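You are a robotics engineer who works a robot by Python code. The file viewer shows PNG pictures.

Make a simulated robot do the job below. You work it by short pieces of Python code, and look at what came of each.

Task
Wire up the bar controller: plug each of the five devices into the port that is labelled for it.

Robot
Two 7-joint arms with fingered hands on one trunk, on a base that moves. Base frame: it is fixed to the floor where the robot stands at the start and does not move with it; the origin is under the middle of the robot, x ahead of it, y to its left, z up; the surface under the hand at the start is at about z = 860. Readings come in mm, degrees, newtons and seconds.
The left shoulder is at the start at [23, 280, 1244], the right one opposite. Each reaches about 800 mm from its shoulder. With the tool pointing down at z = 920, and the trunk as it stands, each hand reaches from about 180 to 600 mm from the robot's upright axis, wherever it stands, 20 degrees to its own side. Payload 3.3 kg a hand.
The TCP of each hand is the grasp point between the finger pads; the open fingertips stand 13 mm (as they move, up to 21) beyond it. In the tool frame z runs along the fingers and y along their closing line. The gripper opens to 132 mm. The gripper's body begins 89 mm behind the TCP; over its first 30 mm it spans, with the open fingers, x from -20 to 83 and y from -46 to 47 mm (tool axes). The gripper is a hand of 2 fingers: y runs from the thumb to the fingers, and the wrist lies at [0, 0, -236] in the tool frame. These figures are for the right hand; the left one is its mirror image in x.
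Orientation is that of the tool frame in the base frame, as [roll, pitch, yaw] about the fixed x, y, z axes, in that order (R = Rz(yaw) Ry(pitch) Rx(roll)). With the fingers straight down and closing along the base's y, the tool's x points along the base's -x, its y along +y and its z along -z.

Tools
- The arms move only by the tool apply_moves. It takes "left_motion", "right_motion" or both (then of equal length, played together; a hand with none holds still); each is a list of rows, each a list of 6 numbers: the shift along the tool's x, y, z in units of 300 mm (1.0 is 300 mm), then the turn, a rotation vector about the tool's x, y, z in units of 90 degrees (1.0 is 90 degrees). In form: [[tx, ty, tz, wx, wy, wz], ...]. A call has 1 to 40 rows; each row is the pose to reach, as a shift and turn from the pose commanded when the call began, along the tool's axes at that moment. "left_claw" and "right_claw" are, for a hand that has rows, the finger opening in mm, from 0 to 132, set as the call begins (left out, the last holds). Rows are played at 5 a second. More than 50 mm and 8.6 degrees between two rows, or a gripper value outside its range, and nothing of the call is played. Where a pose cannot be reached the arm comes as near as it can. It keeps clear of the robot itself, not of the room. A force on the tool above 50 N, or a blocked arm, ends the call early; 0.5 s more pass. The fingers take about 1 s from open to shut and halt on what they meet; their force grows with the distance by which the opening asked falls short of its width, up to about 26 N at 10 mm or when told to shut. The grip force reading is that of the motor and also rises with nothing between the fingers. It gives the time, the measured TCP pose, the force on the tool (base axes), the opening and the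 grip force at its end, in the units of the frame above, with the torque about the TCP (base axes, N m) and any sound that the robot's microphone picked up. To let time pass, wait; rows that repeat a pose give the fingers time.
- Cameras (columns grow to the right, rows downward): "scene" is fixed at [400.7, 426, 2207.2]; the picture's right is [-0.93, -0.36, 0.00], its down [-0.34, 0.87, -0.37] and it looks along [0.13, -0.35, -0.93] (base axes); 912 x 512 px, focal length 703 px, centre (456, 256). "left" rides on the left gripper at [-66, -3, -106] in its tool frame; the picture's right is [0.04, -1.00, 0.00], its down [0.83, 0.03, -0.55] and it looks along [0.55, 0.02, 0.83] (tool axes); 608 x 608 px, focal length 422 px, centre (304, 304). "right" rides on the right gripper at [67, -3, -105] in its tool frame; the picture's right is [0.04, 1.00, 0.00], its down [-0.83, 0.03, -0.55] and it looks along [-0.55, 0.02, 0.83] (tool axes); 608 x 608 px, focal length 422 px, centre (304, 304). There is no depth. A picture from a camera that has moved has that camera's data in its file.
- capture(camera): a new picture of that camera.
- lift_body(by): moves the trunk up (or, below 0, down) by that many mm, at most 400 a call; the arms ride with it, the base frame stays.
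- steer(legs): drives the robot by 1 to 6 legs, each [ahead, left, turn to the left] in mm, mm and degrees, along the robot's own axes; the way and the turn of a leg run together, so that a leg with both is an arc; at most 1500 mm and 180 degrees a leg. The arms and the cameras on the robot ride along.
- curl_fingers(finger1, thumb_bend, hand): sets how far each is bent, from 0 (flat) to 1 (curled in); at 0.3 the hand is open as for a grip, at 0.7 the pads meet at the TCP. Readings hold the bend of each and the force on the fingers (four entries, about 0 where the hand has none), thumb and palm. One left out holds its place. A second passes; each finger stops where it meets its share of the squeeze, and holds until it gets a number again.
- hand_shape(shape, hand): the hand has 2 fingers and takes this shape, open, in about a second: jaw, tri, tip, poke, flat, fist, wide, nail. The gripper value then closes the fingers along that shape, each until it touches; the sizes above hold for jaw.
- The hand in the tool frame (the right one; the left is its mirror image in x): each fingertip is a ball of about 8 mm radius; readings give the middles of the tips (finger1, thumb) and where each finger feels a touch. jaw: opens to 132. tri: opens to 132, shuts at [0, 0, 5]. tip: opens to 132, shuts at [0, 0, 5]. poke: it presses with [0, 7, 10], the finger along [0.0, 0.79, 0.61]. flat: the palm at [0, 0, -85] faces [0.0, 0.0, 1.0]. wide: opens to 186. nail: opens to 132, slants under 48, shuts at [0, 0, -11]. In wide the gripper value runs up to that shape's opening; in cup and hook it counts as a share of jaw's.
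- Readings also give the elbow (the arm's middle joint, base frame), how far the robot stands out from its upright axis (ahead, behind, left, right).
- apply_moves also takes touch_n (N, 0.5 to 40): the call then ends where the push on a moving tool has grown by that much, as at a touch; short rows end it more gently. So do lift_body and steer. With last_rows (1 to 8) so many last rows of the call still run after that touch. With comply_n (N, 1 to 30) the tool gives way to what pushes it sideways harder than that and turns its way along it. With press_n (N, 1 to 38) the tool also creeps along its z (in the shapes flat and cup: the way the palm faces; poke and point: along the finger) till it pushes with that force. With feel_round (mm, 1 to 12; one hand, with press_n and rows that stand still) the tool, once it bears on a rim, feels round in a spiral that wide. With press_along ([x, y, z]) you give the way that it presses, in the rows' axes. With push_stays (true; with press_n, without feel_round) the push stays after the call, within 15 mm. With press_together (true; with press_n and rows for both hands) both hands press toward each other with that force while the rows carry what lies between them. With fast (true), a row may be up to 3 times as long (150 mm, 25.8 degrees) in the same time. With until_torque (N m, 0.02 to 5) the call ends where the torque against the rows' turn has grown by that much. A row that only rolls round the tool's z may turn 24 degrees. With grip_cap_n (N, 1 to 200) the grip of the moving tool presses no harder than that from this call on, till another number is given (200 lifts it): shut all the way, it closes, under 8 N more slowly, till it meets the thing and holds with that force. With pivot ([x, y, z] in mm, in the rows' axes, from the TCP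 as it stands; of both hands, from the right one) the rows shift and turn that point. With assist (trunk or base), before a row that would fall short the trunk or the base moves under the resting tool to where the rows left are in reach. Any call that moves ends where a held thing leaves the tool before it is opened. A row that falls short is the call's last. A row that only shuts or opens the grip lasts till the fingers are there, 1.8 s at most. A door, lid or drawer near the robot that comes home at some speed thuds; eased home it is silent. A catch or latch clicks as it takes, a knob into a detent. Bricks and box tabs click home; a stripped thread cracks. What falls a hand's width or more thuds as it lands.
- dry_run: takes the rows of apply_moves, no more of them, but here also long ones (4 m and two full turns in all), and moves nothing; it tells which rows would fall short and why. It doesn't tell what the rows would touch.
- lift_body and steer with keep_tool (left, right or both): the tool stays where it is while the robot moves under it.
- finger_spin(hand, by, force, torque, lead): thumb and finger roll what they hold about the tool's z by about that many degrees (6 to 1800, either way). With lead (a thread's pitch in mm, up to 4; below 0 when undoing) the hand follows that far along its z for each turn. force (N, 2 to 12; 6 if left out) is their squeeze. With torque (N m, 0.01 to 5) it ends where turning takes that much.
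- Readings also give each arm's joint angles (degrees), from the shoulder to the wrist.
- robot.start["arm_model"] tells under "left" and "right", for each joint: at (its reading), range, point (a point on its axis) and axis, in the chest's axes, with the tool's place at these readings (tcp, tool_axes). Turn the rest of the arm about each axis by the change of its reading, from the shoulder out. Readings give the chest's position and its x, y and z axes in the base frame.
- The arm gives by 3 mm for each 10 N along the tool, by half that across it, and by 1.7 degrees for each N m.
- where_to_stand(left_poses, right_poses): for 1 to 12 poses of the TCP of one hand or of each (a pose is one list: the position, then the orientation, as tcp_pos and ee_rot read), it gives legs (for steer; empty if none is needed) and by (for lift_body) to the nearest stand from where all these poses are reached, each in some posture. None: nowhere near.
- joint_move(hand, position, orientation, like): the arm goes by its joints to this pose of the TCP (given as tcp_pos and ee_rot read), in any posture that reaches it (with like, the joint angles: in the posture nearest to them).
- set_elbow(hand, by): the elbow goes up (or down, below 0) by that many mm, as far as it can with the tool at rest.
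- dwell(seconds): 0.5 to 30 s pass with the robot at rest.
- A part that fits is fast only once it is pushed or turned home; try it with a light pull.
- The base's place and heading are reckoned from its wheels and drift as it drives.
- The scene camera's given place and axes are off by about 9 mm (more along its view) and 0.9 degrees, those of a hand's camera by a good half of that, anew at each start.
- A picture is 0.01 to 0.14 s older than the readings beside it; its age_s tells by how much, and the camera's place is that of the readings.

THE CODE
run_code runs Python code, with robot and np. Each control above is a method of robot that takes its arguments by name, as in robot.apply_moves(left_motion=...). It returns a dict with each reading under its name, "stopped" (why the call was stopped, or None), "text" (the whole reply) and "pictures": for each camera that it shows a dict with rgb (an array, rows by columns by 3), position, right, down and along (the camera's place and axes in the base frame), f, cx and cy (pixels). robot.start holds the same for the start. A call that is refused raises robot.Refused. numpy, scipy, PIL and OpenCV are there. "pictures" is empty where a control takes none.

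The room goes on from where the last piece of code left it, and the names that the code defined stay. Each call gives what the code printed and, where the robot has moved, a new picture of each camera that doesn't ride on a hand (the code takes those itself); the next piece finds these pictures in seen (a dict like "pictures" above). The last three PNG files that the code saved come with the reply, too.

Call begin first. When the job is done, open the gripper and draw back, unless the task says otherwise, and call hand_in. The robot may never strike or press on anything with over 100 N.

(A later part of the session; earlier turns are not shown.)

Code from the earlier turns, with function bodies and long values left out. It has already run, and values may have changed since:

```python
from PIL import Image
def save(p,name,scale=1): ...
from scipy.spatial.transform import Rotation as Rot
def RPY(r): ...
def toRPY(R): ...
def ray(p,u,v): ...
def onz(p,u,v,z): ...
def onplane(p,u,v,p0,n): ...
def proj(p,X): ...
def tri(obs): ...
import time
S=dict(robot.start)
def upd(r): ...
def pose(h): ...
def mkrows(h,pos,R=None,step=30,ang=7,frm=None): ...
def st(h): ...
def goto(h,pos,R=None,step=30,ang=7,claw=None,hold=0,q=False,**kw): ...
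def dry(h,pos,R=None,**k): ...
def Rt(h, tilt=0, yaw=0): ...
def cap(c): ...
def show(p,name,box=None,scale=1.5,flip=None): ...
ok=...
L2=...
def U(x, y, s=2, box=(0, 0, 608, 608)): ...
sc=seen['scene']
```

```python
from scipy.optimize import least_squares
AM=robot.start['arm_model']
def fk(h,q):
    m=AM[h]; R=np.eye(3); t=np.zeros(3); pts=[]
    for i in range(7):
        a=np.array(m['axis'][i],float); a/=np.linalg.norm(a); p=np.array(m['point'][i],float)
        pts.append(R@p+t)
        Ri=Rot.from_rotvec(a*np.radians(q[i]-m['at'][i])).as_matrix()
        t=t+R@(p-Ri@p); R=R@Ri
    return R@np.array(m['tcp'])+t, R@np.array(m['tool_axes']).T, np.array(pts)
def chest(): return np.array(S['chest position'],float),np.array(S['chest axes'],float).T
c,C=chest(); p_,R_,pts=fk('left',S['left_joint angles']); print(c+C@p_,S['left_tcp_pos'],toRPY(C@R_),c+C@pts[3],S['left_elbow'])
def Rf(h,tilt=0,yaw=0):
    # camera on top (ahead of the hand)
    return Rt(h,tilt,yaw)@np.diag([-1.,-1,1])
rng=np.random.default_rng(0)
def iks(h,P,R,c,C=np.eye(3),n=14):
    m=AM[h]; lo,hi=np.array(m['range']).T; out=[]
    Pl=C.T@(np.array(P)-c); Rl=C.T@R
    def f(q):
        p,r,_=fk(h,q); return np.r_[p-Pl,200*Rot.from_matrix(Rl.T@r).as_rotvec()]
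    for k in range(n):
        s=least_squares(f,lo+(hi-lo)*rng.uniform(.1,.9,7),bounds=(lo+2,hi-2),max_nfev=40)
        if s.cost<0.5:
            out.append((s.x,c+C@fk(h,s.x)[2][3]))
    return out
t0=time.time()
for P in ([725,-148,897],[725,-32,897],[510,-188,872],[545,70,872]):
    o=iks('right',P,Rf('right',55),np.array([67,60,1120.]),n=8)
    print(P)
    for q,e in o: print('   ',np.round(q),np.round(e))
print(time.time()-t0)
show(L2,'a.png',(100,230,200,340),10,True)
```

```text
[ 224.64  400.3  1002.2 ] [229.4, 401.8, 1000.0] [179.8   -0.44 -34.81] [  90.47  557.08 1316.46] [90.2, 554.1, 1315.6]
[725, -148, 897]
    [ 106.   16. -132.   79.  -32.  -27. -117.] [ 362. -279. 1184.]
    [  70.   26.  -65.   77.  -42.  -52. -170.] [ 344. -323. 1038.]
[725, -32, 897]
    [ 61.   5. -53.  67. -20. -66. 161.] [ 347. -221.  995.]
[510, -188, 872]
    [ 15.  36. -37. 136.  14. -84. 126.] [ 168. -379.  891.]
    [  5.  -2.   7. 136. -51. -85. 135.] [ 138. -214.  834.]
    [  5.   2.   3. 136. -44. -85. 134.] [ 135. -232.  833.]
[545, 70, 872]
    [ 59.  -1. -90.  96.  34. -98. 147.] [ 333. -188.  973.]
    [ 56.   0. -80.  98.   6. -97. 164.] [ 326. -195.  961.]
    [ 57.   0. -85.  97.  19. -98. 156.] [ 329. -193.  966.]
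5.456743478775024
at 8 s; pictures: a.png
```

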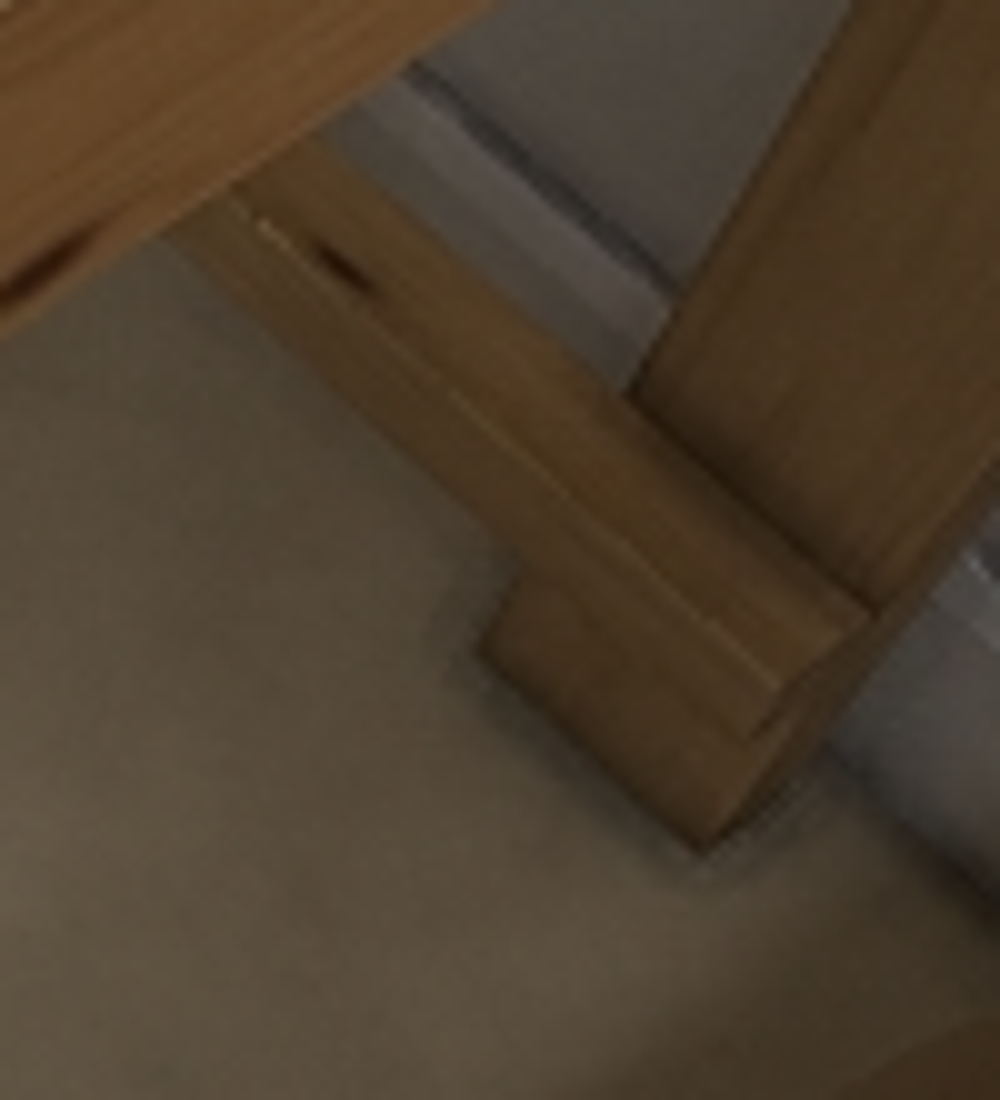

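```python
def rod(a,t):
    K=np.array([[0,-a[2],a[1]],[a[2],0,-a[0]],[-a[1],a[0],0]]); return np.eye(3)+np.sin(t)*K+(1-np.cos(t))*K@K
MM={h:dict(ax=[np.array(a)/np.linalg.norm(a) for a in AM[h]['axis']],pt=np.array(AM[h]['point']),at=np.array(AM[h]['at']),tcp=np.array(AM[h]['tcp']),TA=np.array(AM[h]['tool_axes']).T,lim=np.array(AM[h]['range'])) for h in AM}
def fkj(h,q):
    m=MM[h]; R=np.eye(3); t=np.zeros(3); P=[];A=[]
    for i in range(7):
        p=m['pt'][i]; P.append(R@p+t); A.append(R@m['ax'][i])
        Ri=rod(m['ax'][i],np.radians(q[i]-m['at'][i])); t=t+R@(p-Ri@p); R=R@Ri
    p=R@m['tcp']+t; P=np.array(P);A=np.array(A)
    J=np.r_[np.cross(A,p-P).T,200*A.T]
    return p,R@m['TA'],P,J
def ik(h,Pl,Rl,q,it=40):
    lo,hi=MM[h]['lim'].T; q=np.array(q,float)
    for k in range(it):
        p,r,P,J=fkj(h,q); e=np.r_[Pl-p,200*Rot.from_matrix(Rl@r.T).as_rotvec()]
        if np.linalg.norm(e)<0.5: return q,P
        dq=np.degrees(J.T@np.linalg.solve(J@J.T+100*np.eye(6),e)); m=np.abs(dq).max()
        q=q+dq*min(1,25/m); q[6]=(q[6]+180)%360-180; q[:6]=np.clip(q[:6],lo[:6]+2,hi[:6]-2)
    return None
def sols(h,P,R,base,zc,n=25):
    C=Rot.from_euler('z',base[2],degrees=True).as_matrix(); c=np.array([base[0],base[1],zc])+C@[7,0,0]
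    lo,hi=MM[h]['lim'].T; out=[]
    for k in range(n):
        s=ik(h,C.T@(np.array(P)-c),C.T@R,lo+(hi-lo)*rng.uniform(.15,.85,7))
        if s is not None: out.append((s[0],c+C@s[1][3]))
    return sorted(out,key=lambda s:s[1][2])
def summ(h,P,R,base,zc):
    o=sols(h,P,R,base,zc)
    if not o: return 'none'
    idx=sorted(set([0,len(o)//2,len(o)-1]))
    return ' | '.join('e%s q%s'%(np.round(o[i][1]).astype(int).tolist(),np.round(o[i][0]).astype(int).tolist()) for i in idx)
T=dict(pU=[507,-188,872],pB=[563,-106,872],pL=[541,66,872],oB=[725,-148,897],oC=[725,-32,897],oS=[725,84,897])
t0=time.time()
for nm,R in [('A30',Rt('right',30)),('B45',Rf('right',45))]:
    for k,P in T.items():
        print(nm,k,summ('right',P,R,(60,50,25),1240))
print(time.time()-t0)
```

```text
A30 pU e[237, -370, 1010] q[-17, 39, -18, 139, 56, -93, -84] | e[424, -375, 1194] q[72, 68, -100, 139, -80, -55, 96] | e[475, -248, 1321] q[-64, 145, 4, 139, -23, -55, 95]
A30 pB e[236, -150, 954] q[5, -7, 25, 124, -57, -100, -37] | e[251, -93, 971] q[14, -17, 41, 122, -82, -103, -31] | e[470, -292, 1193] q[78, 50, -100, 122, -82, -46, 99]
A30 pL e[318, -147, 978] q[21, 4, -25, 105, -41, -106, -3] | e[398, -178, 1028] q[39, 19, -72, 104, 51, -107, -49] | e[472, -92, 1228] q[89, 10, -114, 99, -80, -31, 118]
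A30 oB e[361, -192, 998] q[26, 12, 14, 91, -4, -89, -78] | e[406, -39, 1106] q[58, -15, 54, 80, 75, -47, 168] | e[458, -77, 1310] q[108, -3, 145, 90, 22, -8, 117]
A30 oC e[386, -162, 1018] q[34, 11, -11, 82, 8, -88, -67] | e[436, -189, 1070] q[46, 20, -14, 70, -69, -78, 8] | e[419, -9, 1291] q[105, -18, 145, 81, 19, 1, 136]
A30 oS e[412, -99, 1065] q[48, 3, -25, 60, 0, -82, -46] | e[458, -108, 1138] q[65, 10, -46, 45, -58, -63, 19] | e[464, -71, 1227] q[90, 5, -121, 45, -57, -7, 71]
B45 pU e[80, -196, 974] q[-28, -11, 15, 140, 16, -65, 78] | e[196, -349, 993] q[-21, 31, -29, 140, 82, -64, 71] | e[445, -350, 1215] q[89, 60, -145, 140, -35, -85, -103]
B45 pB e[203, -165, 950] q[-3, -3, -14, 126, 82, -60, 36] | e[304, -301, 990] q[5, 30, -10, 126, -82, -89, -144] | e[488, -150, 1235] q[93, 20, -145, 126, -82, -60, -32]
B45 pL e[330, -144, 984] q[24, 5, -32, 101, -82, -110, -136] | e[443, -161, 1083] q[58, 20, -110, 105, 61, -106, 153] | e[406, 11, 1264] q[100, -16, -145, 103, -69, -29, -30]
B45 oB e[311, -196, 971] q[15, 9, 9, 100, 17, -72, 88] | e[400, -345, 1091] q[31, 52, -33, 97, -46, -59, -164] | e[445, -43, 1285] q[103, -10, 145, 100, 12, -34, -55]
B45 oC e[348, -152, 993] q[26, 7, -18, 87, 48, -69, 82] | e[414, -250, 1050] q[37, 32, -35, 89, -34, -74, 180] | e[491, -187, 1253] q[96, 28, -132, 87, -47, -37, -96]
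B45 oS e[359, -61, 1036] q[39, -8, -24, 62, 54, -59, 84] | e[465, -137, 1133] q[66, 17, -72, 63, -52, -62, -140] | e[455, -53, 1251] q[96, -1, -145, 65, -47, -18, -81]
4.4618613719940186
at 8 s; pictures: none, as the robot has not moved
```

```python
goto('left',[400,170,1080],Rt('left',10))
r=upd(robot.steer(legs=[[20,55,0]])); print(r['text'])
```

```text
left t 10.4 pos [401.0, 165.6, 1080.3] rot [-179.8, -9.9, 0.0] F [0.0, -0.2, -0.1] T [-0.05, -0.01, 0.04] w 132.0 gf 0.1 stopped None
time: 12.0
left_tcp_pos: [421.1, 221.3, 1080.1]
left_ee_rot: [-179.8, -10.0, -0.1]
left_wrist_force: [-0.3, 0.2, -0.6]
left_torque: [-0.03, 0.04, -0.01]
left_grip_width: 132.0
left_gripper_force: 0.0
left_shape: jaw
left_bend: [0.3, 0.3]
left_finger forces: [0.0, 0.0, 0.0, 0.0, 0.1, 0.0]
left_fingertips: [[0.0, 73.8, 4.8], [0.2, -75.0, 4.5]]
left_joint angles: [133.4, 17.4, -116.8, 108.8, -64.9, 23.9, 89.2]
left_elbow: [259.6, 398.6, 1427.0]
right_tcp_pos: [406.8, -78.7, 1151.2]
right_ee_rot: [180.0, 0.0, 179.9]
right_wrist_force: [-0.3, -1.6, 0.4]
right_torque: [0.04, -0.02, 0.0]
right_grip_width: 131.8
right_gripper_force: 0.0
right_shape: jaw
right_bend: [0.3, 0.3]
right_finger forces: [0.1, 0.0, 0.0, 0.0, 0.1, 0.0]
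right_fingertips: [[-0.6, 73.8, 5.2], [-0.5, -74.2, 5.0]]
right_joint angles: [134.9, 8.3, -109.6, 85.7, -82.4, 44.0, 72.7]
right_elbow: [259.3, -238.1, 1442.3]
trunk travel left (down, up): [-525.0, 236.0]
robot x, y, heading: [19.7, 54.7, -0.1]
stands out: [434.0, 298.0, 407.0, 361.0]
chest position: [28.2, 56.4, 1242.6]
chest axes: [[0.9998, -0.0011, -0.0183], [0.0011, 1.0, 0.0], [0.0183, 0.0, 0.9998]]
at 12 s; pictures: scene
```

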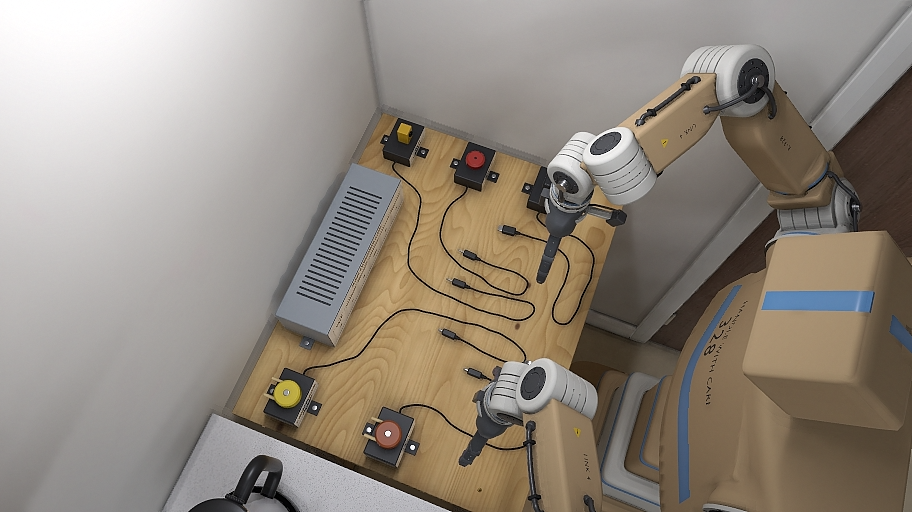

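```python
goto('left',[380,300,1180],Rt('left',0))
r=upd(robot.steer(legs=[[0,0,30]])); print(S['robot x, y, heading'],S['stopped'])
def steer_to(x,y,hd=None,**k):
    bx,by,bh=S['robot x, y, heading']; a=np.radians(bh); dx,dy=x-bx,y-by
    legs=[]
    if np.hypot(dx,dy)>3: legs.append([dx*np.cos(a)+dy*np.sin(a),-dx*np.sin(a)+dy*np.cos(a),0])
    if hd is not None: legs.append([0,0,hd-bh])
    r=upd(robot.steer(legs=[[float(v) for v in l] for l in legs],**k)); print('base',S['robot x, y, heading'],S['stopped'],S['time']); return r
r=steer_to(95,42); print(r['text'])
```

```text
left t 14.2 pos [379.5, 302.1, 1182.8] rot [179.8, -0.1, -0.3] F [-0.9, -0.1, 0.3] T [0.0, 0.05, -0.01] w 132.0 gf 0.1 stopped None
[21.9, 54.1, 30.2] None
base [94.3, 46.7, 30.2] None 17.8
time: 17.8
left_tcp_pos: [279.0, 438.7, 1181.9]
left_ee_rot: [179.8, -0.1, 30.2]
left_wrist_force: [0.3, 0.1, 0.3]
left_torque: [-0.03, -0.04, 0.02]
left_grip_width: 132.0
left_gripper_force: 0.1
left_shape: jaw
left_bend: [0.3, 0.3]
left_finger forces: [0.0, 0.0, 0.1, 0.0, 0.1, 0.1]
left_fingertips: [[0.0, 73.8, 4.8], [0.2, -75.0, 4.5]]
left_joint angles: [151.1, 24.0, -125.6, 101.2, -75.0, 50.9, 66.4]
left_elbow: [52.6, 456.7, 1473.9]
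right_tcp_pos: [495.6, 124.6, 1152.3]
right_ee_rot: [-179.9, -0.2, -149.4]
right_wrist_force: [-0.4, -0.1, -1.1]
right_torque: [-0.01, 0.03, -0.01]
right_grip_width: 131.8
right_gripper_force: 0.1
right_shape: jaw
right_bend: [0.3, 0.3]
right_finger forces: [0.0, 0.1, 0.0, 0.0, 0.1, 0.0]
right_fingertips: [[-0.6, 73.8, 5.2], [-0.5, -74.2, 5.0]]
right_joint angles: [134.8, 8.3, -109.6, 85.7, -82.4, 44.0, 72.7]
right_elbow: [451.5, -91.6, 1438.3]
trunk travel left (down, up): [-525.0, 236.0]
robot x, y, heading: [94.3, 46.7, 30.2]
stands out: [433.0, 297.0, 449.0, 360.0]
chest position: [101.5, 48.8, 1243.7]
chest axes: [[0.8619, 0.5068, -0.0179], [-0.5069, 0.862, -0.0006], [0.0151, 0.0096, 0.9998]]
at 18 s; pictures: scene
```

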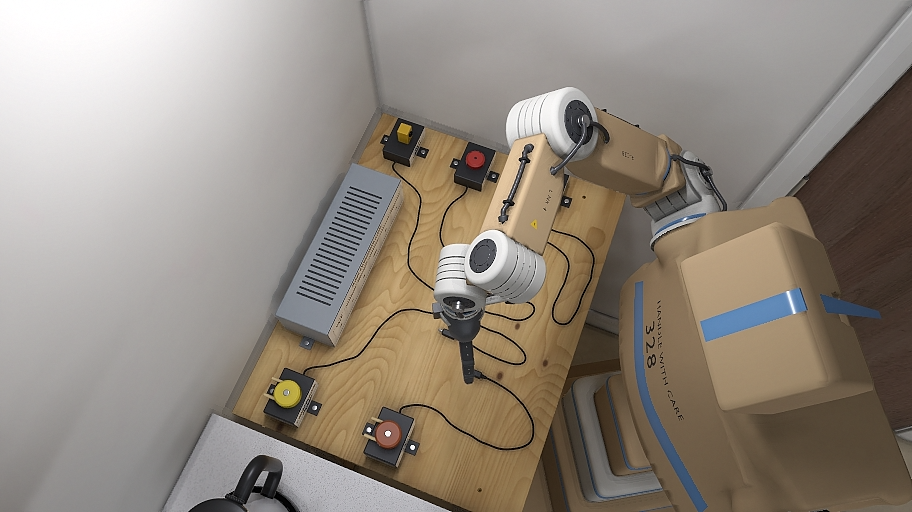

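```python
V=[]
def snap(h='right',tag=''):
    r=robot.capture(camera=h); p=r['pictures'][h]
    p=dict(p); p['tcp'],p['R']=pose(h); p['h']=h; p['tag']=tag; p['base']=tuple(S['robot x, y, heading']); V.append(p); return p
def sgo(h,pos,R=None,seg=90,sa=30,**kw):
    p0,R0=pose(h); R=R0 if R is None else R
    r=robot.dry_run(**{h+'_motion':mkrows(h,pos,R)})
    if 'every row' not in r['text']:
        print('NOT MOVED:',r['text'].split('\n')[0]); return False
    w=Rot.from_matrix(R0.T@R).as_rotvec()
    n=int(max(1,np.ceil(np.linalg.norm(np.array(pos)-p0)/seg),np.ceil(np.degrees(np.linalg.norm(w))/sa)))
    for k in range(1,n+1):
        goto(h,p0+(np.array(pos)-p0)*k/n,R0@Rot.from_rotvec(w*k/n).as_matrix(),q=True,**kw)
        if S['stopped'] or S['right_elbow'][1]<-275:
            print('HALT',S['stopped'],S['right_elbow']); st(h); return False
    print(h,S[h+'_tcp_pos'],S[h+'_ee_rot'],'elbow',S[h+'_elbow'],'q',S[h+'_joint angles'])
    return True
def Rr(R,roll): return Rot.from_euler('x',roll,degrees=True).as_matrix()@R
for P,R in [([560,60,1050],Rt('right',10,25)),([600,40,1010],Rt('right',20,0)),([600,-40,1010],Rt('right',20,-15)),([620,-60,980],Rt('right',25,20))]:
    if not sgo('right',P,R): break
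    snap()
def sheet(ps,name,flip=True,s=1.0,cols=2):
    ims=[Image.fromarray(p['rgb']).rotate(180 if flip else 0).resize((int(608*s),)*2) for p in ps]; w=ims[0].width
    W=Image.new('RGB',(w*cols,w*((len(ims)+cols-1)//cols)))
    for i,im in enumerate(ims): W.paste(im,(i%cols*w,i//cols*w))
    W.save(name)
sheet(V,'a.png')
```

```text
right [564.5, 60.3, 1051.7] [-179.9, 10.1, -154.9] elbow [502.9, -163.5, 1396.0] q [128.1, 26.5, -118.4, 110.2, -68.3, 17.1, 86.1]
right [600.4, 40.3, 1011.0] [179.9, 19.8, 179.9] elbow [516.0, -151.1, 1378.6] q [123.0, 24.2, -122.4, 113.1, -70.6, 1.7, 114.3]
right [599.1, -37.9, 1007.5] [-179.8, 20.6, 165.2] elbow [515.9, -191.1, 1382.5] q [126.0, 32.5, -125.7, 122.2, -75.1, 0.7, 128.0]
HALT None [514.6, -294.1, 1329.7]
right t 26.2 pos [621.6, -61.3, 981.4] rot [-179.8, 24.8, -160.0] F [-0.5, -0.2, 0.5] T [0.02, -0.01, 0.02] w 131.8 gf 0.1 stopped None
at 26 s; pictures: scene, a.png
```

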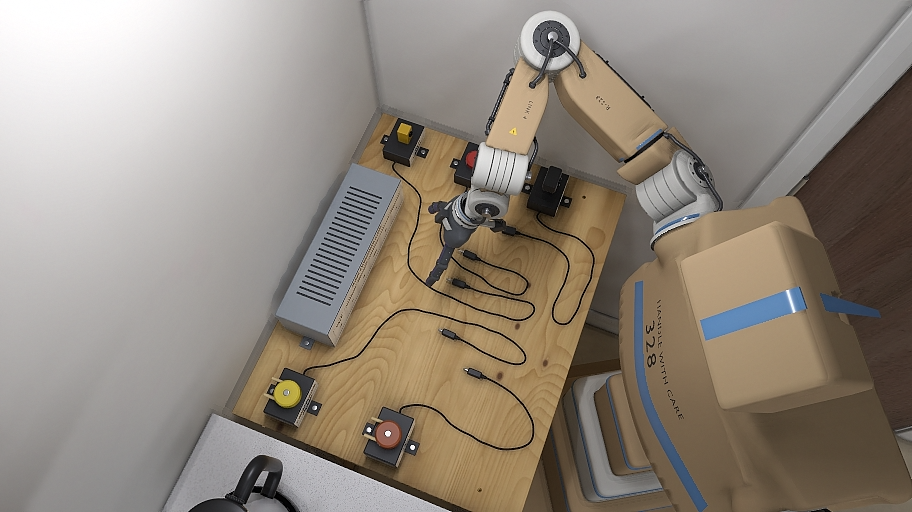

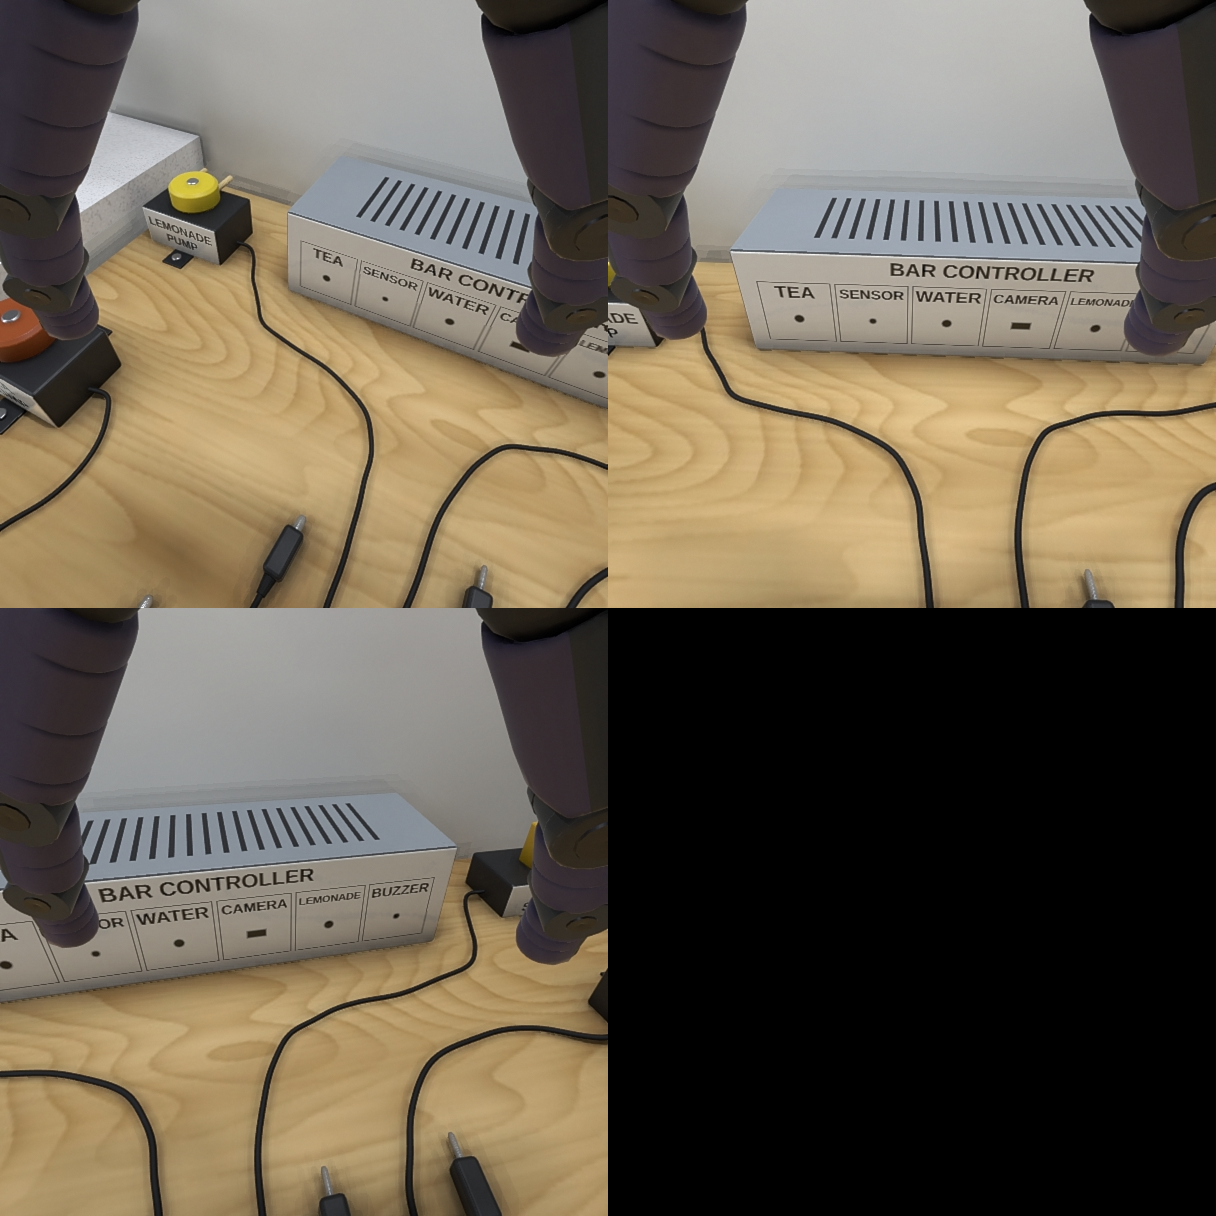

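```python
snap()
goto('right',[600,0,1000],Rt('right',20,0)); print(S['right_elbow'],S['right_joint angles'])
snap()
T=dict(pU=[507,-188,872],pB=[563,-106,872],pL=[541,66,872],pT=[466,121,872],oB=[725,-148,897],oC=[725,-32,897],oT=[725,142,897])
for nm,R in [('A25',Rt('right',25)),('B45',Rf('right',45))]:
    for k,P in T.items():
        o=sols('right',P,R,(94,47,30),1243,n=40)
        o=[s for s in o if s[1][1]>-290 and s[0][0]>-40]
        print(nm,k)
        last=None
        for q,e in o:
            if last is None or np.linalg.norm(e-last)>70: print('     ',np.round(e).astype(int),np.round(q).astype(int)); last=e
```

```text
right t 27.6 pos [601.1, 0.5, 1000.9] rot [179.8, 20.2, 180.0] F [0.3, -0.2, 0.2] T [-0.01, -0.03, 0.0] w 131.8 gf 0.0 stopped None
[520.5, -183.3, 1363.3] [121.7, 32.7, -120.9, 120.1, -73.9, -3.1, 113.4]
A25 pU
A25 pB
      [ 243 -144  954] [  -3  -10   26  133  -38 -104  -53]
      [ 280 -261  963] [  -9   16   -1  134    5 -103  -58]
      [251 -86 969] [   5  -21   41  133  -59 -105  -51]
      [ 533 -268 1220] [  86   52 -113  132  -82  -42  114]
A25 pL
      [ 326 -130  966] [  12    0  -17  113  -41 -113   -7]
      [ 384 -176  982] [  19   15  -41  115    2 -111  -23]
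      [ 524  -74 1236] [  90   13 -115  109  -82  -27  129]
      [ 477  -12 1322] [ 110   -4 -145  113  -50  -16  139]
A25 pT
      [ 471   12 1247] [  93   -7 -118  105  -82  -19  145]
A25 oB
      [ 390 -189  985] [ 19  13  17 102   9 -99 -88]
      [ 427 -121 1017] [  35    2   52   93  -82 -107  -35]
      [ 436 -228 1019] [  25   27  -13   94   78 -106 -128]
      [ 486   -9 1271] [ 98 -12 119  99  48 -17 125]
      [ 504  -62 1331] [112   0 142 101  26 -11 112]
A25 oC
      [ 413 -155 1001] [ 26  10   3  94 -14 -98 -53]
      [ 540 -224 1198] [ 78  43 -85  84 -76 -32  67]
      [ 544 -199 1272] [ 100   37 -126   89  -57  -16   81]
      [ 459   11 1315] [109 -16 145  93  22  -2 133]
A25 oT
      [ 449  -57 1067] [ 48   0 -26  60  11 -89 -50]
      [ 493  -61 1130] [ 62   6 -33  44 -60 -74  19]
      [ 501  -33 1204] [ 82   4 -89  34 -70 -26  56]
B45 pU
B45 pB
      [ 198 -164  958] [-13  -8 -13 136  81 -54  35]
      [ 521 -289 1185] [  79   53 -145  136   25  -93 -152]
B45 pL
      [ 390 -179  985] [  21   17  -47  114  -50 -112 -148]
      [ 471 -185 1048] [  43   28  -87  116    8 -109 -170]
      [ 442   39 1248] [  95  -16 -141  111  -82  -30  -15]
B45 pT
B45 oB
      [ 320 -192  959] [  5   7  13 113  29 -74  77]
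      [ 328 -109  971] [ 15  -8  23 111  50 -69  40]
      [ 348 -287  987] [  0  27  12 113 -29 -74 148]
      [334 -68 988] [ 22 -15  32 111  52 -66  26]
      [ 459   24 1242] [ 93 -20 128 113  22 -47 -42]
      [ 490  -19 1291] [104  -8 145 113  12 -45 -54]
B45 oC
      [ 373 -139  981] [ 20   6 -17  99  74 -69  59]
      [338 -68 989] [ 21 -12   3 100  68 -57  39]
      [ 411 -221 1000] [ 21  25 -35 102  55 -81 100]
      [ 325  -31 1006] [ 24 -21  15 101  63 -51  31]
      [ 415 -242 1007] [ 20  30 -34 104  35 -82 119]
      [ 484 -252 1076] [  39   40  -40   99  -71  -75 -135]
      [ 529 -240 1164] [  68   45  -85   99  -71  -61 -105]
      [ 546 -196 1243] [  93   37 -125  101  -60  -48  -87]
B45 oT
      [ 405  -41 1039] [ 40  -6 -39  62  63 -66  93]
      [ 458 -106 1050] [ 45  11 -55  73  18 -83 149]
      [ 502  -88 1124] [  63   13  -67   64  -59  -71 -132]
      [ 509  -52 1192] [  81    8 -103   61  -67  -46  -99]
at 28 s; pictures: scene
```

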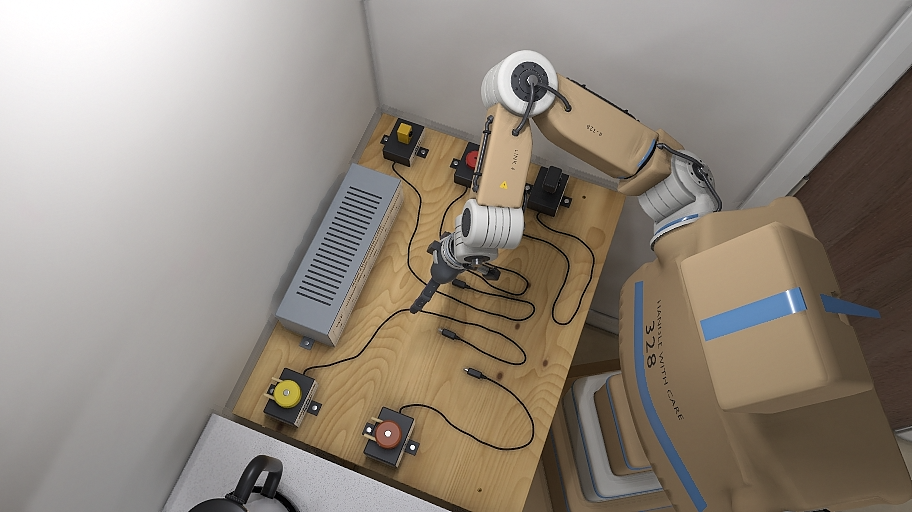

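```python
for P,R in [([660,40,960],Rt('right',25,-10)),([640,100,960],Rr(Rt('right',20,5),15)),([560,110,1000],Rr(Rt('right',0,-10),-12)),([540,40,1040],Rt('right',0,0)),([560,60,950],Rt('right',5,10))]:
    if not sgo('right',P,R,seg=60): continue
    snap()
sheet(V[3:],'a.png',cols=3,s=0.8)
```

```text
right [659.9, 41.5, 960.7] [179.9, 25.1, 169.8] elbow [529.0, -118.2, 1328.2] q [111.5, 20.5, -124.4, 96.4, -71.4, -6.7, 114.0]
right [641.7, 98.9, 960.8] [164.0, 20.3, 179.7] elbow [537.0, -171.0, 1317.9] q [110.4, 31.4, -121.5, 104.1, -53.5, -11.8, 98.2]
right [559.8, 108.2, 1000.8] [-168.2, 2.3, 170.0] elbow [472.6, -20.6, 1352.7] q [116.7, -1.5, -129.1, 71.2, -74.4, 38.3, 105.4]
right [540.9, 39.1, 1039.9] [-179.7, 0.0, 180.0] elbow [509.5, -168.5, 1389.0] q [126.3, 27.6, -118.5, 107.6, -70.5, 26.4, 107.1]
right [562.0, 60.4, 951.9] [179.9, 5.1, -170.4] elbow [528.1, -131.6, 1340.7] q [114.7, 22.7, -124.1, 104.4, -62.1, 10.2, 99.6]
at 38 s; pictures: scene, a.png
```

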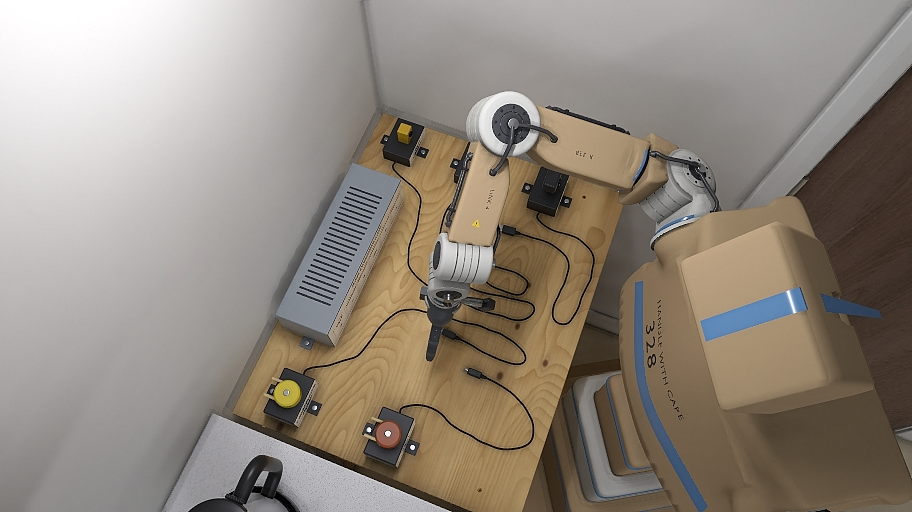

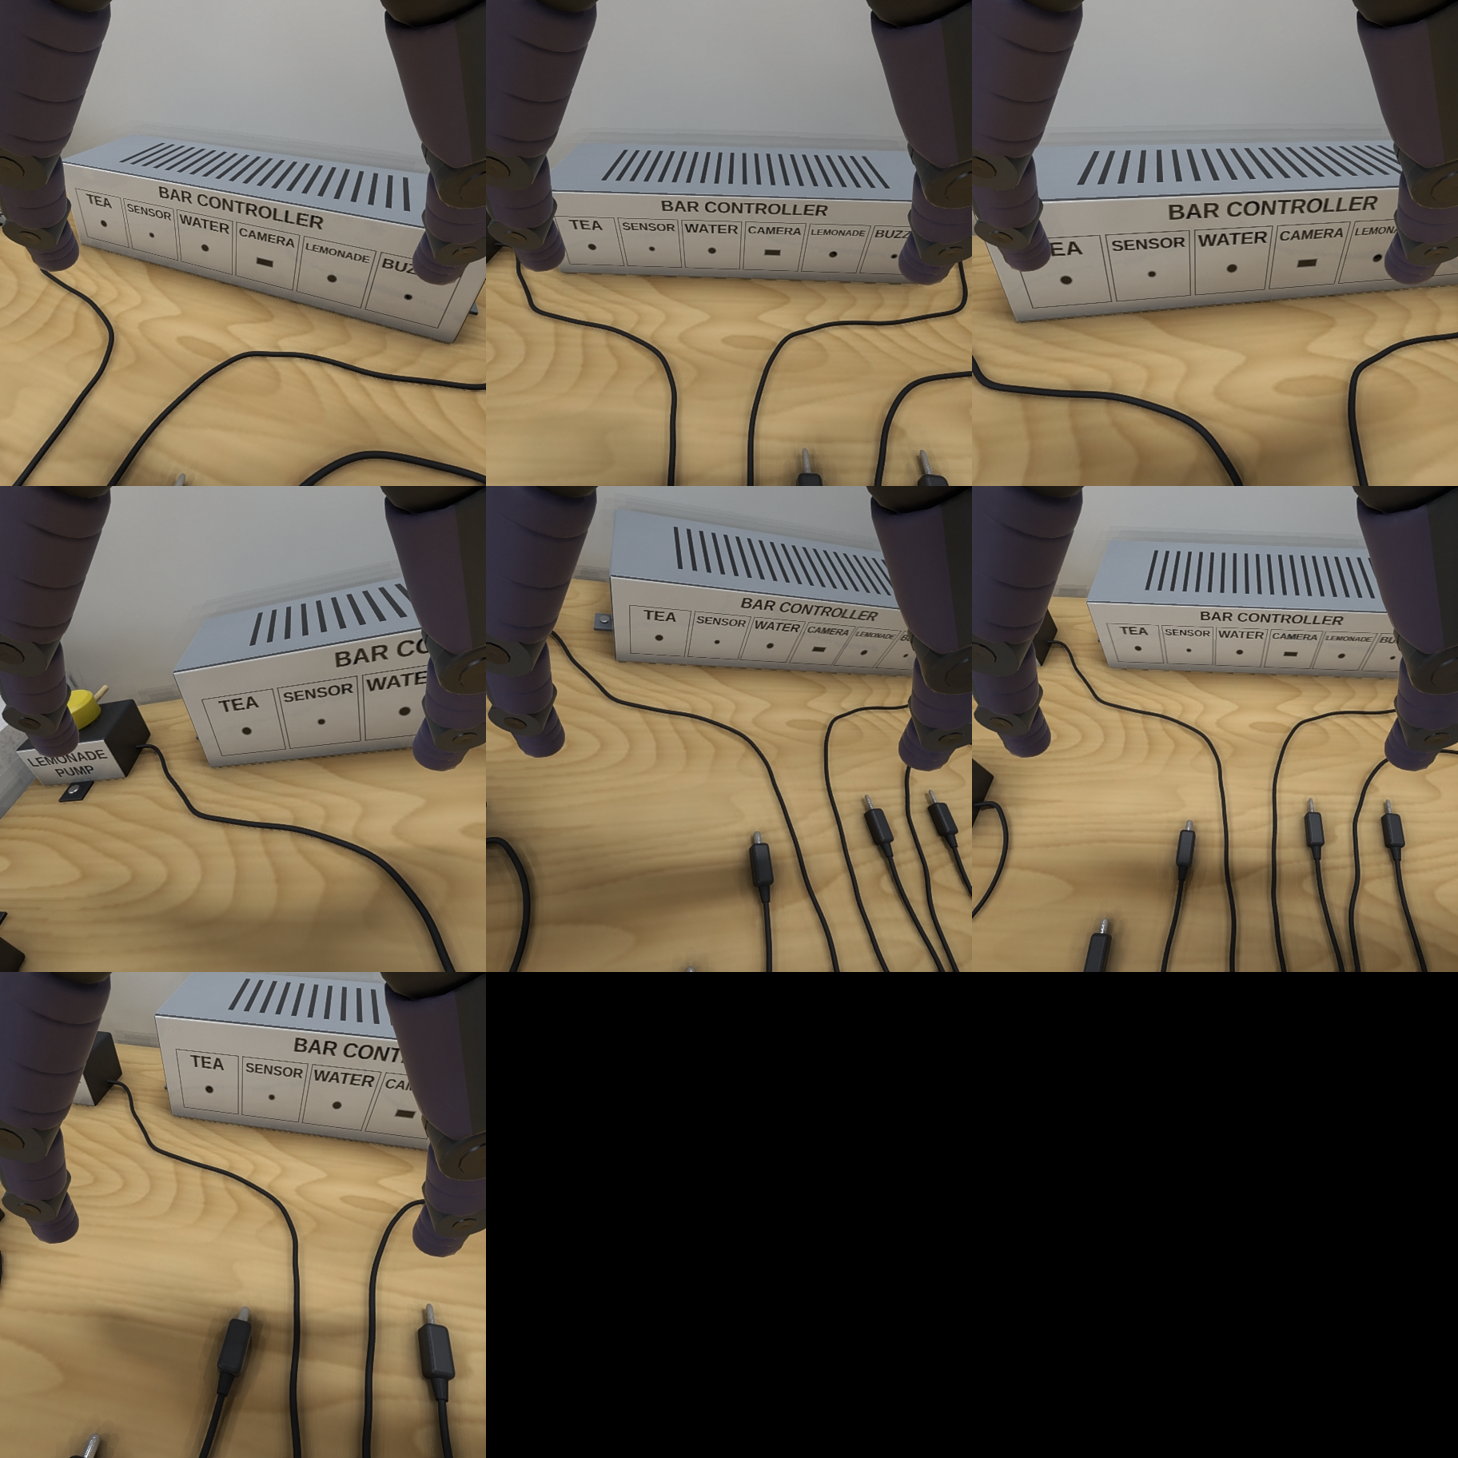

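```python
from scipy import ndimage as ndi
names=['TEA','SENSOR','WATER','CAMERA','LEMONADE','BUZZER']
def F(x,y): return (607-x,607-y)
X0,_=tri([(V[0],*F(326,278)),(V[1],*F(799-608,318))]); X5,_=tri([(V[2],*F(396,916-608)),(V[3],*F(408/0.8,297/0.8))])
print(X0,X5)
PORT={n:X0+(X5-X0)*i/5 for i,n in enumerate(names)}
def blob(p,uv,rad=14,usb=False):
    g=p['rgb'].astype(float).mean(2); u,v=int(round(uv[0])),int(round(uv[1]))
    W=rad+14
    if u<W or v<W or u>607-W or v>607-W: return None
    w=g[v-W:v+W+1,u-W:u+W+1]; bg=np.percentile(w,70)
    if bg<90: return None
    lab,n=ndi.label(w<bg*0.55); best=None
    for k in range(1,n+1):
        m=lab==k; ys,xs=np.nonzero(m)
        if m.sum()<8 or xs.min()==0 or ys.min()==0 or xs.max()==2*W or ys.max()==2*W: continue
        if ndi.binary_erosion(m).sum()<2: continue
        d=np.hypot(xs.mean()-W,ys.mean()-W)
        if d<rad and (best is None or d<best[0]): best=(d,m)
    if best is None: return None
    m=ndi.binary_dilation(best[1],iterations=2); ring=ndi.binary_dilation(m,iterations=2)&~m
    b=np.median(w[ring]); lo=np.median(w[best[1]])
    if b<90: return None
    wt=np.clip((b-w)/(b-lo),0,1)*m; wt[wt<0.1]=0; yy,xx=np.indices(w.shape)
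    return np.array([u-W+(wt*xx).sum()/wt.sum()+.5,v-W+(wt*yy).sum()/wt.sum()+.5,wt.sum()])
OBS=[]
for i,p in enumerate(V):
    for j,n in enumerate(names):
        b=blob(p,proj(p,PORT[n]))
        if b is not None: OBS.append((i,j,b[0],b[1],b[2]))
print(len(OBS))
def corr(p,x):
    M=np.array([p['right'],p['down'],p['along']]).T; q=dict(p)
    q['position']=p['position']+M@x[:3]; M2=M@Rot.from_rotvec(np.radians(x[3:6])).as_matrix()
    q['right'],q['down'],q['along']=M2.T; q['f']=p['f']*(1+x[6]/100); return q
def res(x,prior=True):
    Q=[corr(p,x[:7]) for p in V]; X=x[7:].reshape(6,3)
    r=np.concatenate([proj(Q[i],X[j])-[u,v] for i,j,u,v,a in OBS])
    return np.r_[r,x[:3]/5,x[3:6]/0.6,x[6]/0.3] if prior else r
x0=np.r_[np.zeros(7),np.array([PORT[n] for n in names]).ravel()]
s=least_squares(res,x0,loss='soft_l1'); print(s.x[:7]); print(s.x[7:].reshape(6,3))
print(np.sqrt(np.diag(np.linalg.inv(s.jac.T@s.jac))))
r=res(s.x,False).reshape(-1,2)
for i in range(len(V)): print(i,[(OBS[k][1],np.round(r[k],1).tolist()) for k in range(len(OBS)) if OBS[k][0]==i])
```

```text
[722.96 120.17 907.5 ] [ 736.01 -141.91  895.78]
47
[ 2.41 -2.14 -3.58 -0.34 -0.56  0.2  -0.04]
[[ 737.31  125.65  895.49]
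 [ 737.96   71.83  894.69]
 [ 737.78   17.79  894.75]
 [ 737.96  -36.21  894.4 ]
 [ 737.77  -90.3   894.2 ]
 [ 737.92 -144.41  893.67]]
[1.36 1.98 1.21 0.19 0.22 0.15 0.3  1.77 1.25 2.03 1.13 1.12 1.77 1.18 1.09 1.71 1.14 1.08 1.71 1.08 1.08 1.78 1.56 1.08 1.99]
0 [(0, [0.5, 0.9]), (1, [0.3, 1.1]), (2, [0.1, 1.3])]
1 [(0, [-0.6, -0.4]), (1, [-0.7, -0.5]), (2, [-0.7, -0.4]), (3, [-0.6, -0.3]), (4, [-0.7, -0.4])]
2 [(1, [0.1, 0.0]), (2, [-0.0, 0.1]), (3, [-0.1, 0.2]), (4, [-0.2, -0.0]), (5, [-0.2, -0.2])]
3 [(1, [0.3, -0.1]), (2, [0.4, 0.1]), (3, [0.3, 0.3]), (4, [0.2, 0.3]), (5, [-0.1, 0.1])]
4 [(0, [-0.3, -0.4]), (1, [-0.4, -0.4]), (2, [-0.4, -0.3]), (3, [-0.2, -0.1]), (4, [-0.3, -0.3]), (5, [-0.2, -0.3])]
5 [(0, [1.6, 0.0]), (1, [1.3, -0.1]), (2, [1.0, 0.1]), (3, [1.0, 0.2]), (4, [0.6, -0.1])]
6 [(0, [-0.1, 1.5]), (1, [-0.3, 1.7])]
7 [(0, [-0.4, -0.4]), (1, [-0.1, -0.3]), (2, [-0.4, -0.3]), (3, [-0.3, -0.2]), (4, [-0.5, -0.3]), (5, [-0.3, -0.4])]
8 [(0, [1.1, 0.7]), (1, [1.1, 0.9]), (2, [1.0, 1.1]), (3, [1.1, 1.3]), (4, [0.9, 1.3]), (5, [0.9, 1.4])]
9 [(0, [-1.5, -1.9]), (1, [-1.2, -2.0]), (2, [-1.1, -1.9]), (3, [-0.6, -1.9])]
at 38 s; pictures: none, as the robot has not moved
```

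```python
CAL={'right':s.x[:7].copy(),'left':np.zeros(7)}
PORT={n:s.x[7:].reshape(6,3)[i] for i,n in enumerate(names)}
def C_(p): return corr(p,CAL[p['h']])
from PIL import ImageDraw
def zoom(p,uv,half=50,s=8,flip=True,marks=(),grid=10,gam=0.7):
    u0,v0=int(uv[0]-half),int(uv[1]-half)
    im=Image.fromarray((255*(p['rgb']/255.)**gam).astype(np.uint8)).crop((u0,v0,u0+2*half,v0+2*half)).resize((2*half*s,)*2,Image.BICUBIC)
    if flip: im=im.rotate(180)
    d=ImageDraw.Draw(im); N=2*half*s
    fx=lambda u:(N-(u-u0)*s) if flip else (u-u0)*s
    fy=lambda v:(N-(v-v0)*s) if flip else (v-v0)*s
    for u in range(-(-u0//grid)*grid,u0+2*half,grid):
        d.line([fx(u),0,fx(u),8],fill=(255,0,0)); d.text((fx(u)-8,10),str(u),fill=(255,0,0))
    for v in range(-(-v0//grid)*grid,v0+2*half,grid):
        d.line([0,fy(v),8,fy(v)],fill=(255,0,0)); d.text((10,fy(v)-5),str(v),fill=(255,0,0))
    for m in marks:
        m=np.array(m)
        if m.ndim==1: x,y=fx(m[0]),fy(m[1]); d.ellipse([x-2,y-2,x+2,y+2],outline=(0,255,0))
        else: d.line([(fx(a),fy(b)) for a,b in m],fill=(0,255,0))
    return im
def hcat(ims,name):
    W=Image.new('RGB',(sum(i.width for i in ims),max(i.height for i in ims))); x=0
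    for i in ims: W.paste(i,(x,0)); x+=i.width
    W.save(name)
hcat([zoom(V[9],F(235/.8,(1350-972)/.8),65,6),zoom(V[9],F(435/.8,(1350-972)/.8),65,6)],'a.png')
def claw(h,w,n=3,**k):
    r=upd(robot.apply_moves(**{h+'_motion':[[0]*6]*n,h+'_claw':w},**k)); print('claw',w,S[h+'_grip_width'],S[h+'_fingertips'],S[h+'_bend'],'gf',S[h+'_gripper_force'],S[h+'_finger forces'],S['stopped']); return r
for w in (60,40,30,20,12):
    claw('right',w)
p=snap(); show(p,'b.png',flip=True)
```

```text
claw 60 59.6 [[-0.1, 36.6, 5.7], [0.1, -39.9, 4.5]] [0.52, 0.51] gf 0.0 [0.1, 0.0, 0.0, 0.0, 0.0, 0.0] None
claw 40 38.9 [[-0.6, 28.2, 5.5], [0.0, -27.7, 5.5]] [0.58, 0.58] gf 0.0 [0.0, 0.0, 0.0, 0.0, 0.1, 0.0] None
claw 30 29.0 [[0.1, 23.0, 4.4], [0.9, -22.5, 4.4]] [0.61, 0.61] gf 0.1 [0.1, 0.0, 0.0, 0.0, 0.0, 0.0] None
claw 20 19.0 [[-0.5, 18.2, 5.1], [-0.4, -17.6, 5.5]] [0.64, 0.64] gf 0.1 [0.1, 0.1, 0.0, 0.0, 0.1, 0.0] None
claw 12 11.8 [[0.2, 13.7, 5.1], [-0.4, -14.9, 5.5]] [0.67, 0.66] gf 0.0 [0.1, 0.0, 0.0, 0.0, 0.1, 0.1] None
at 46 s; pictures: scene, a.png, b.png
```

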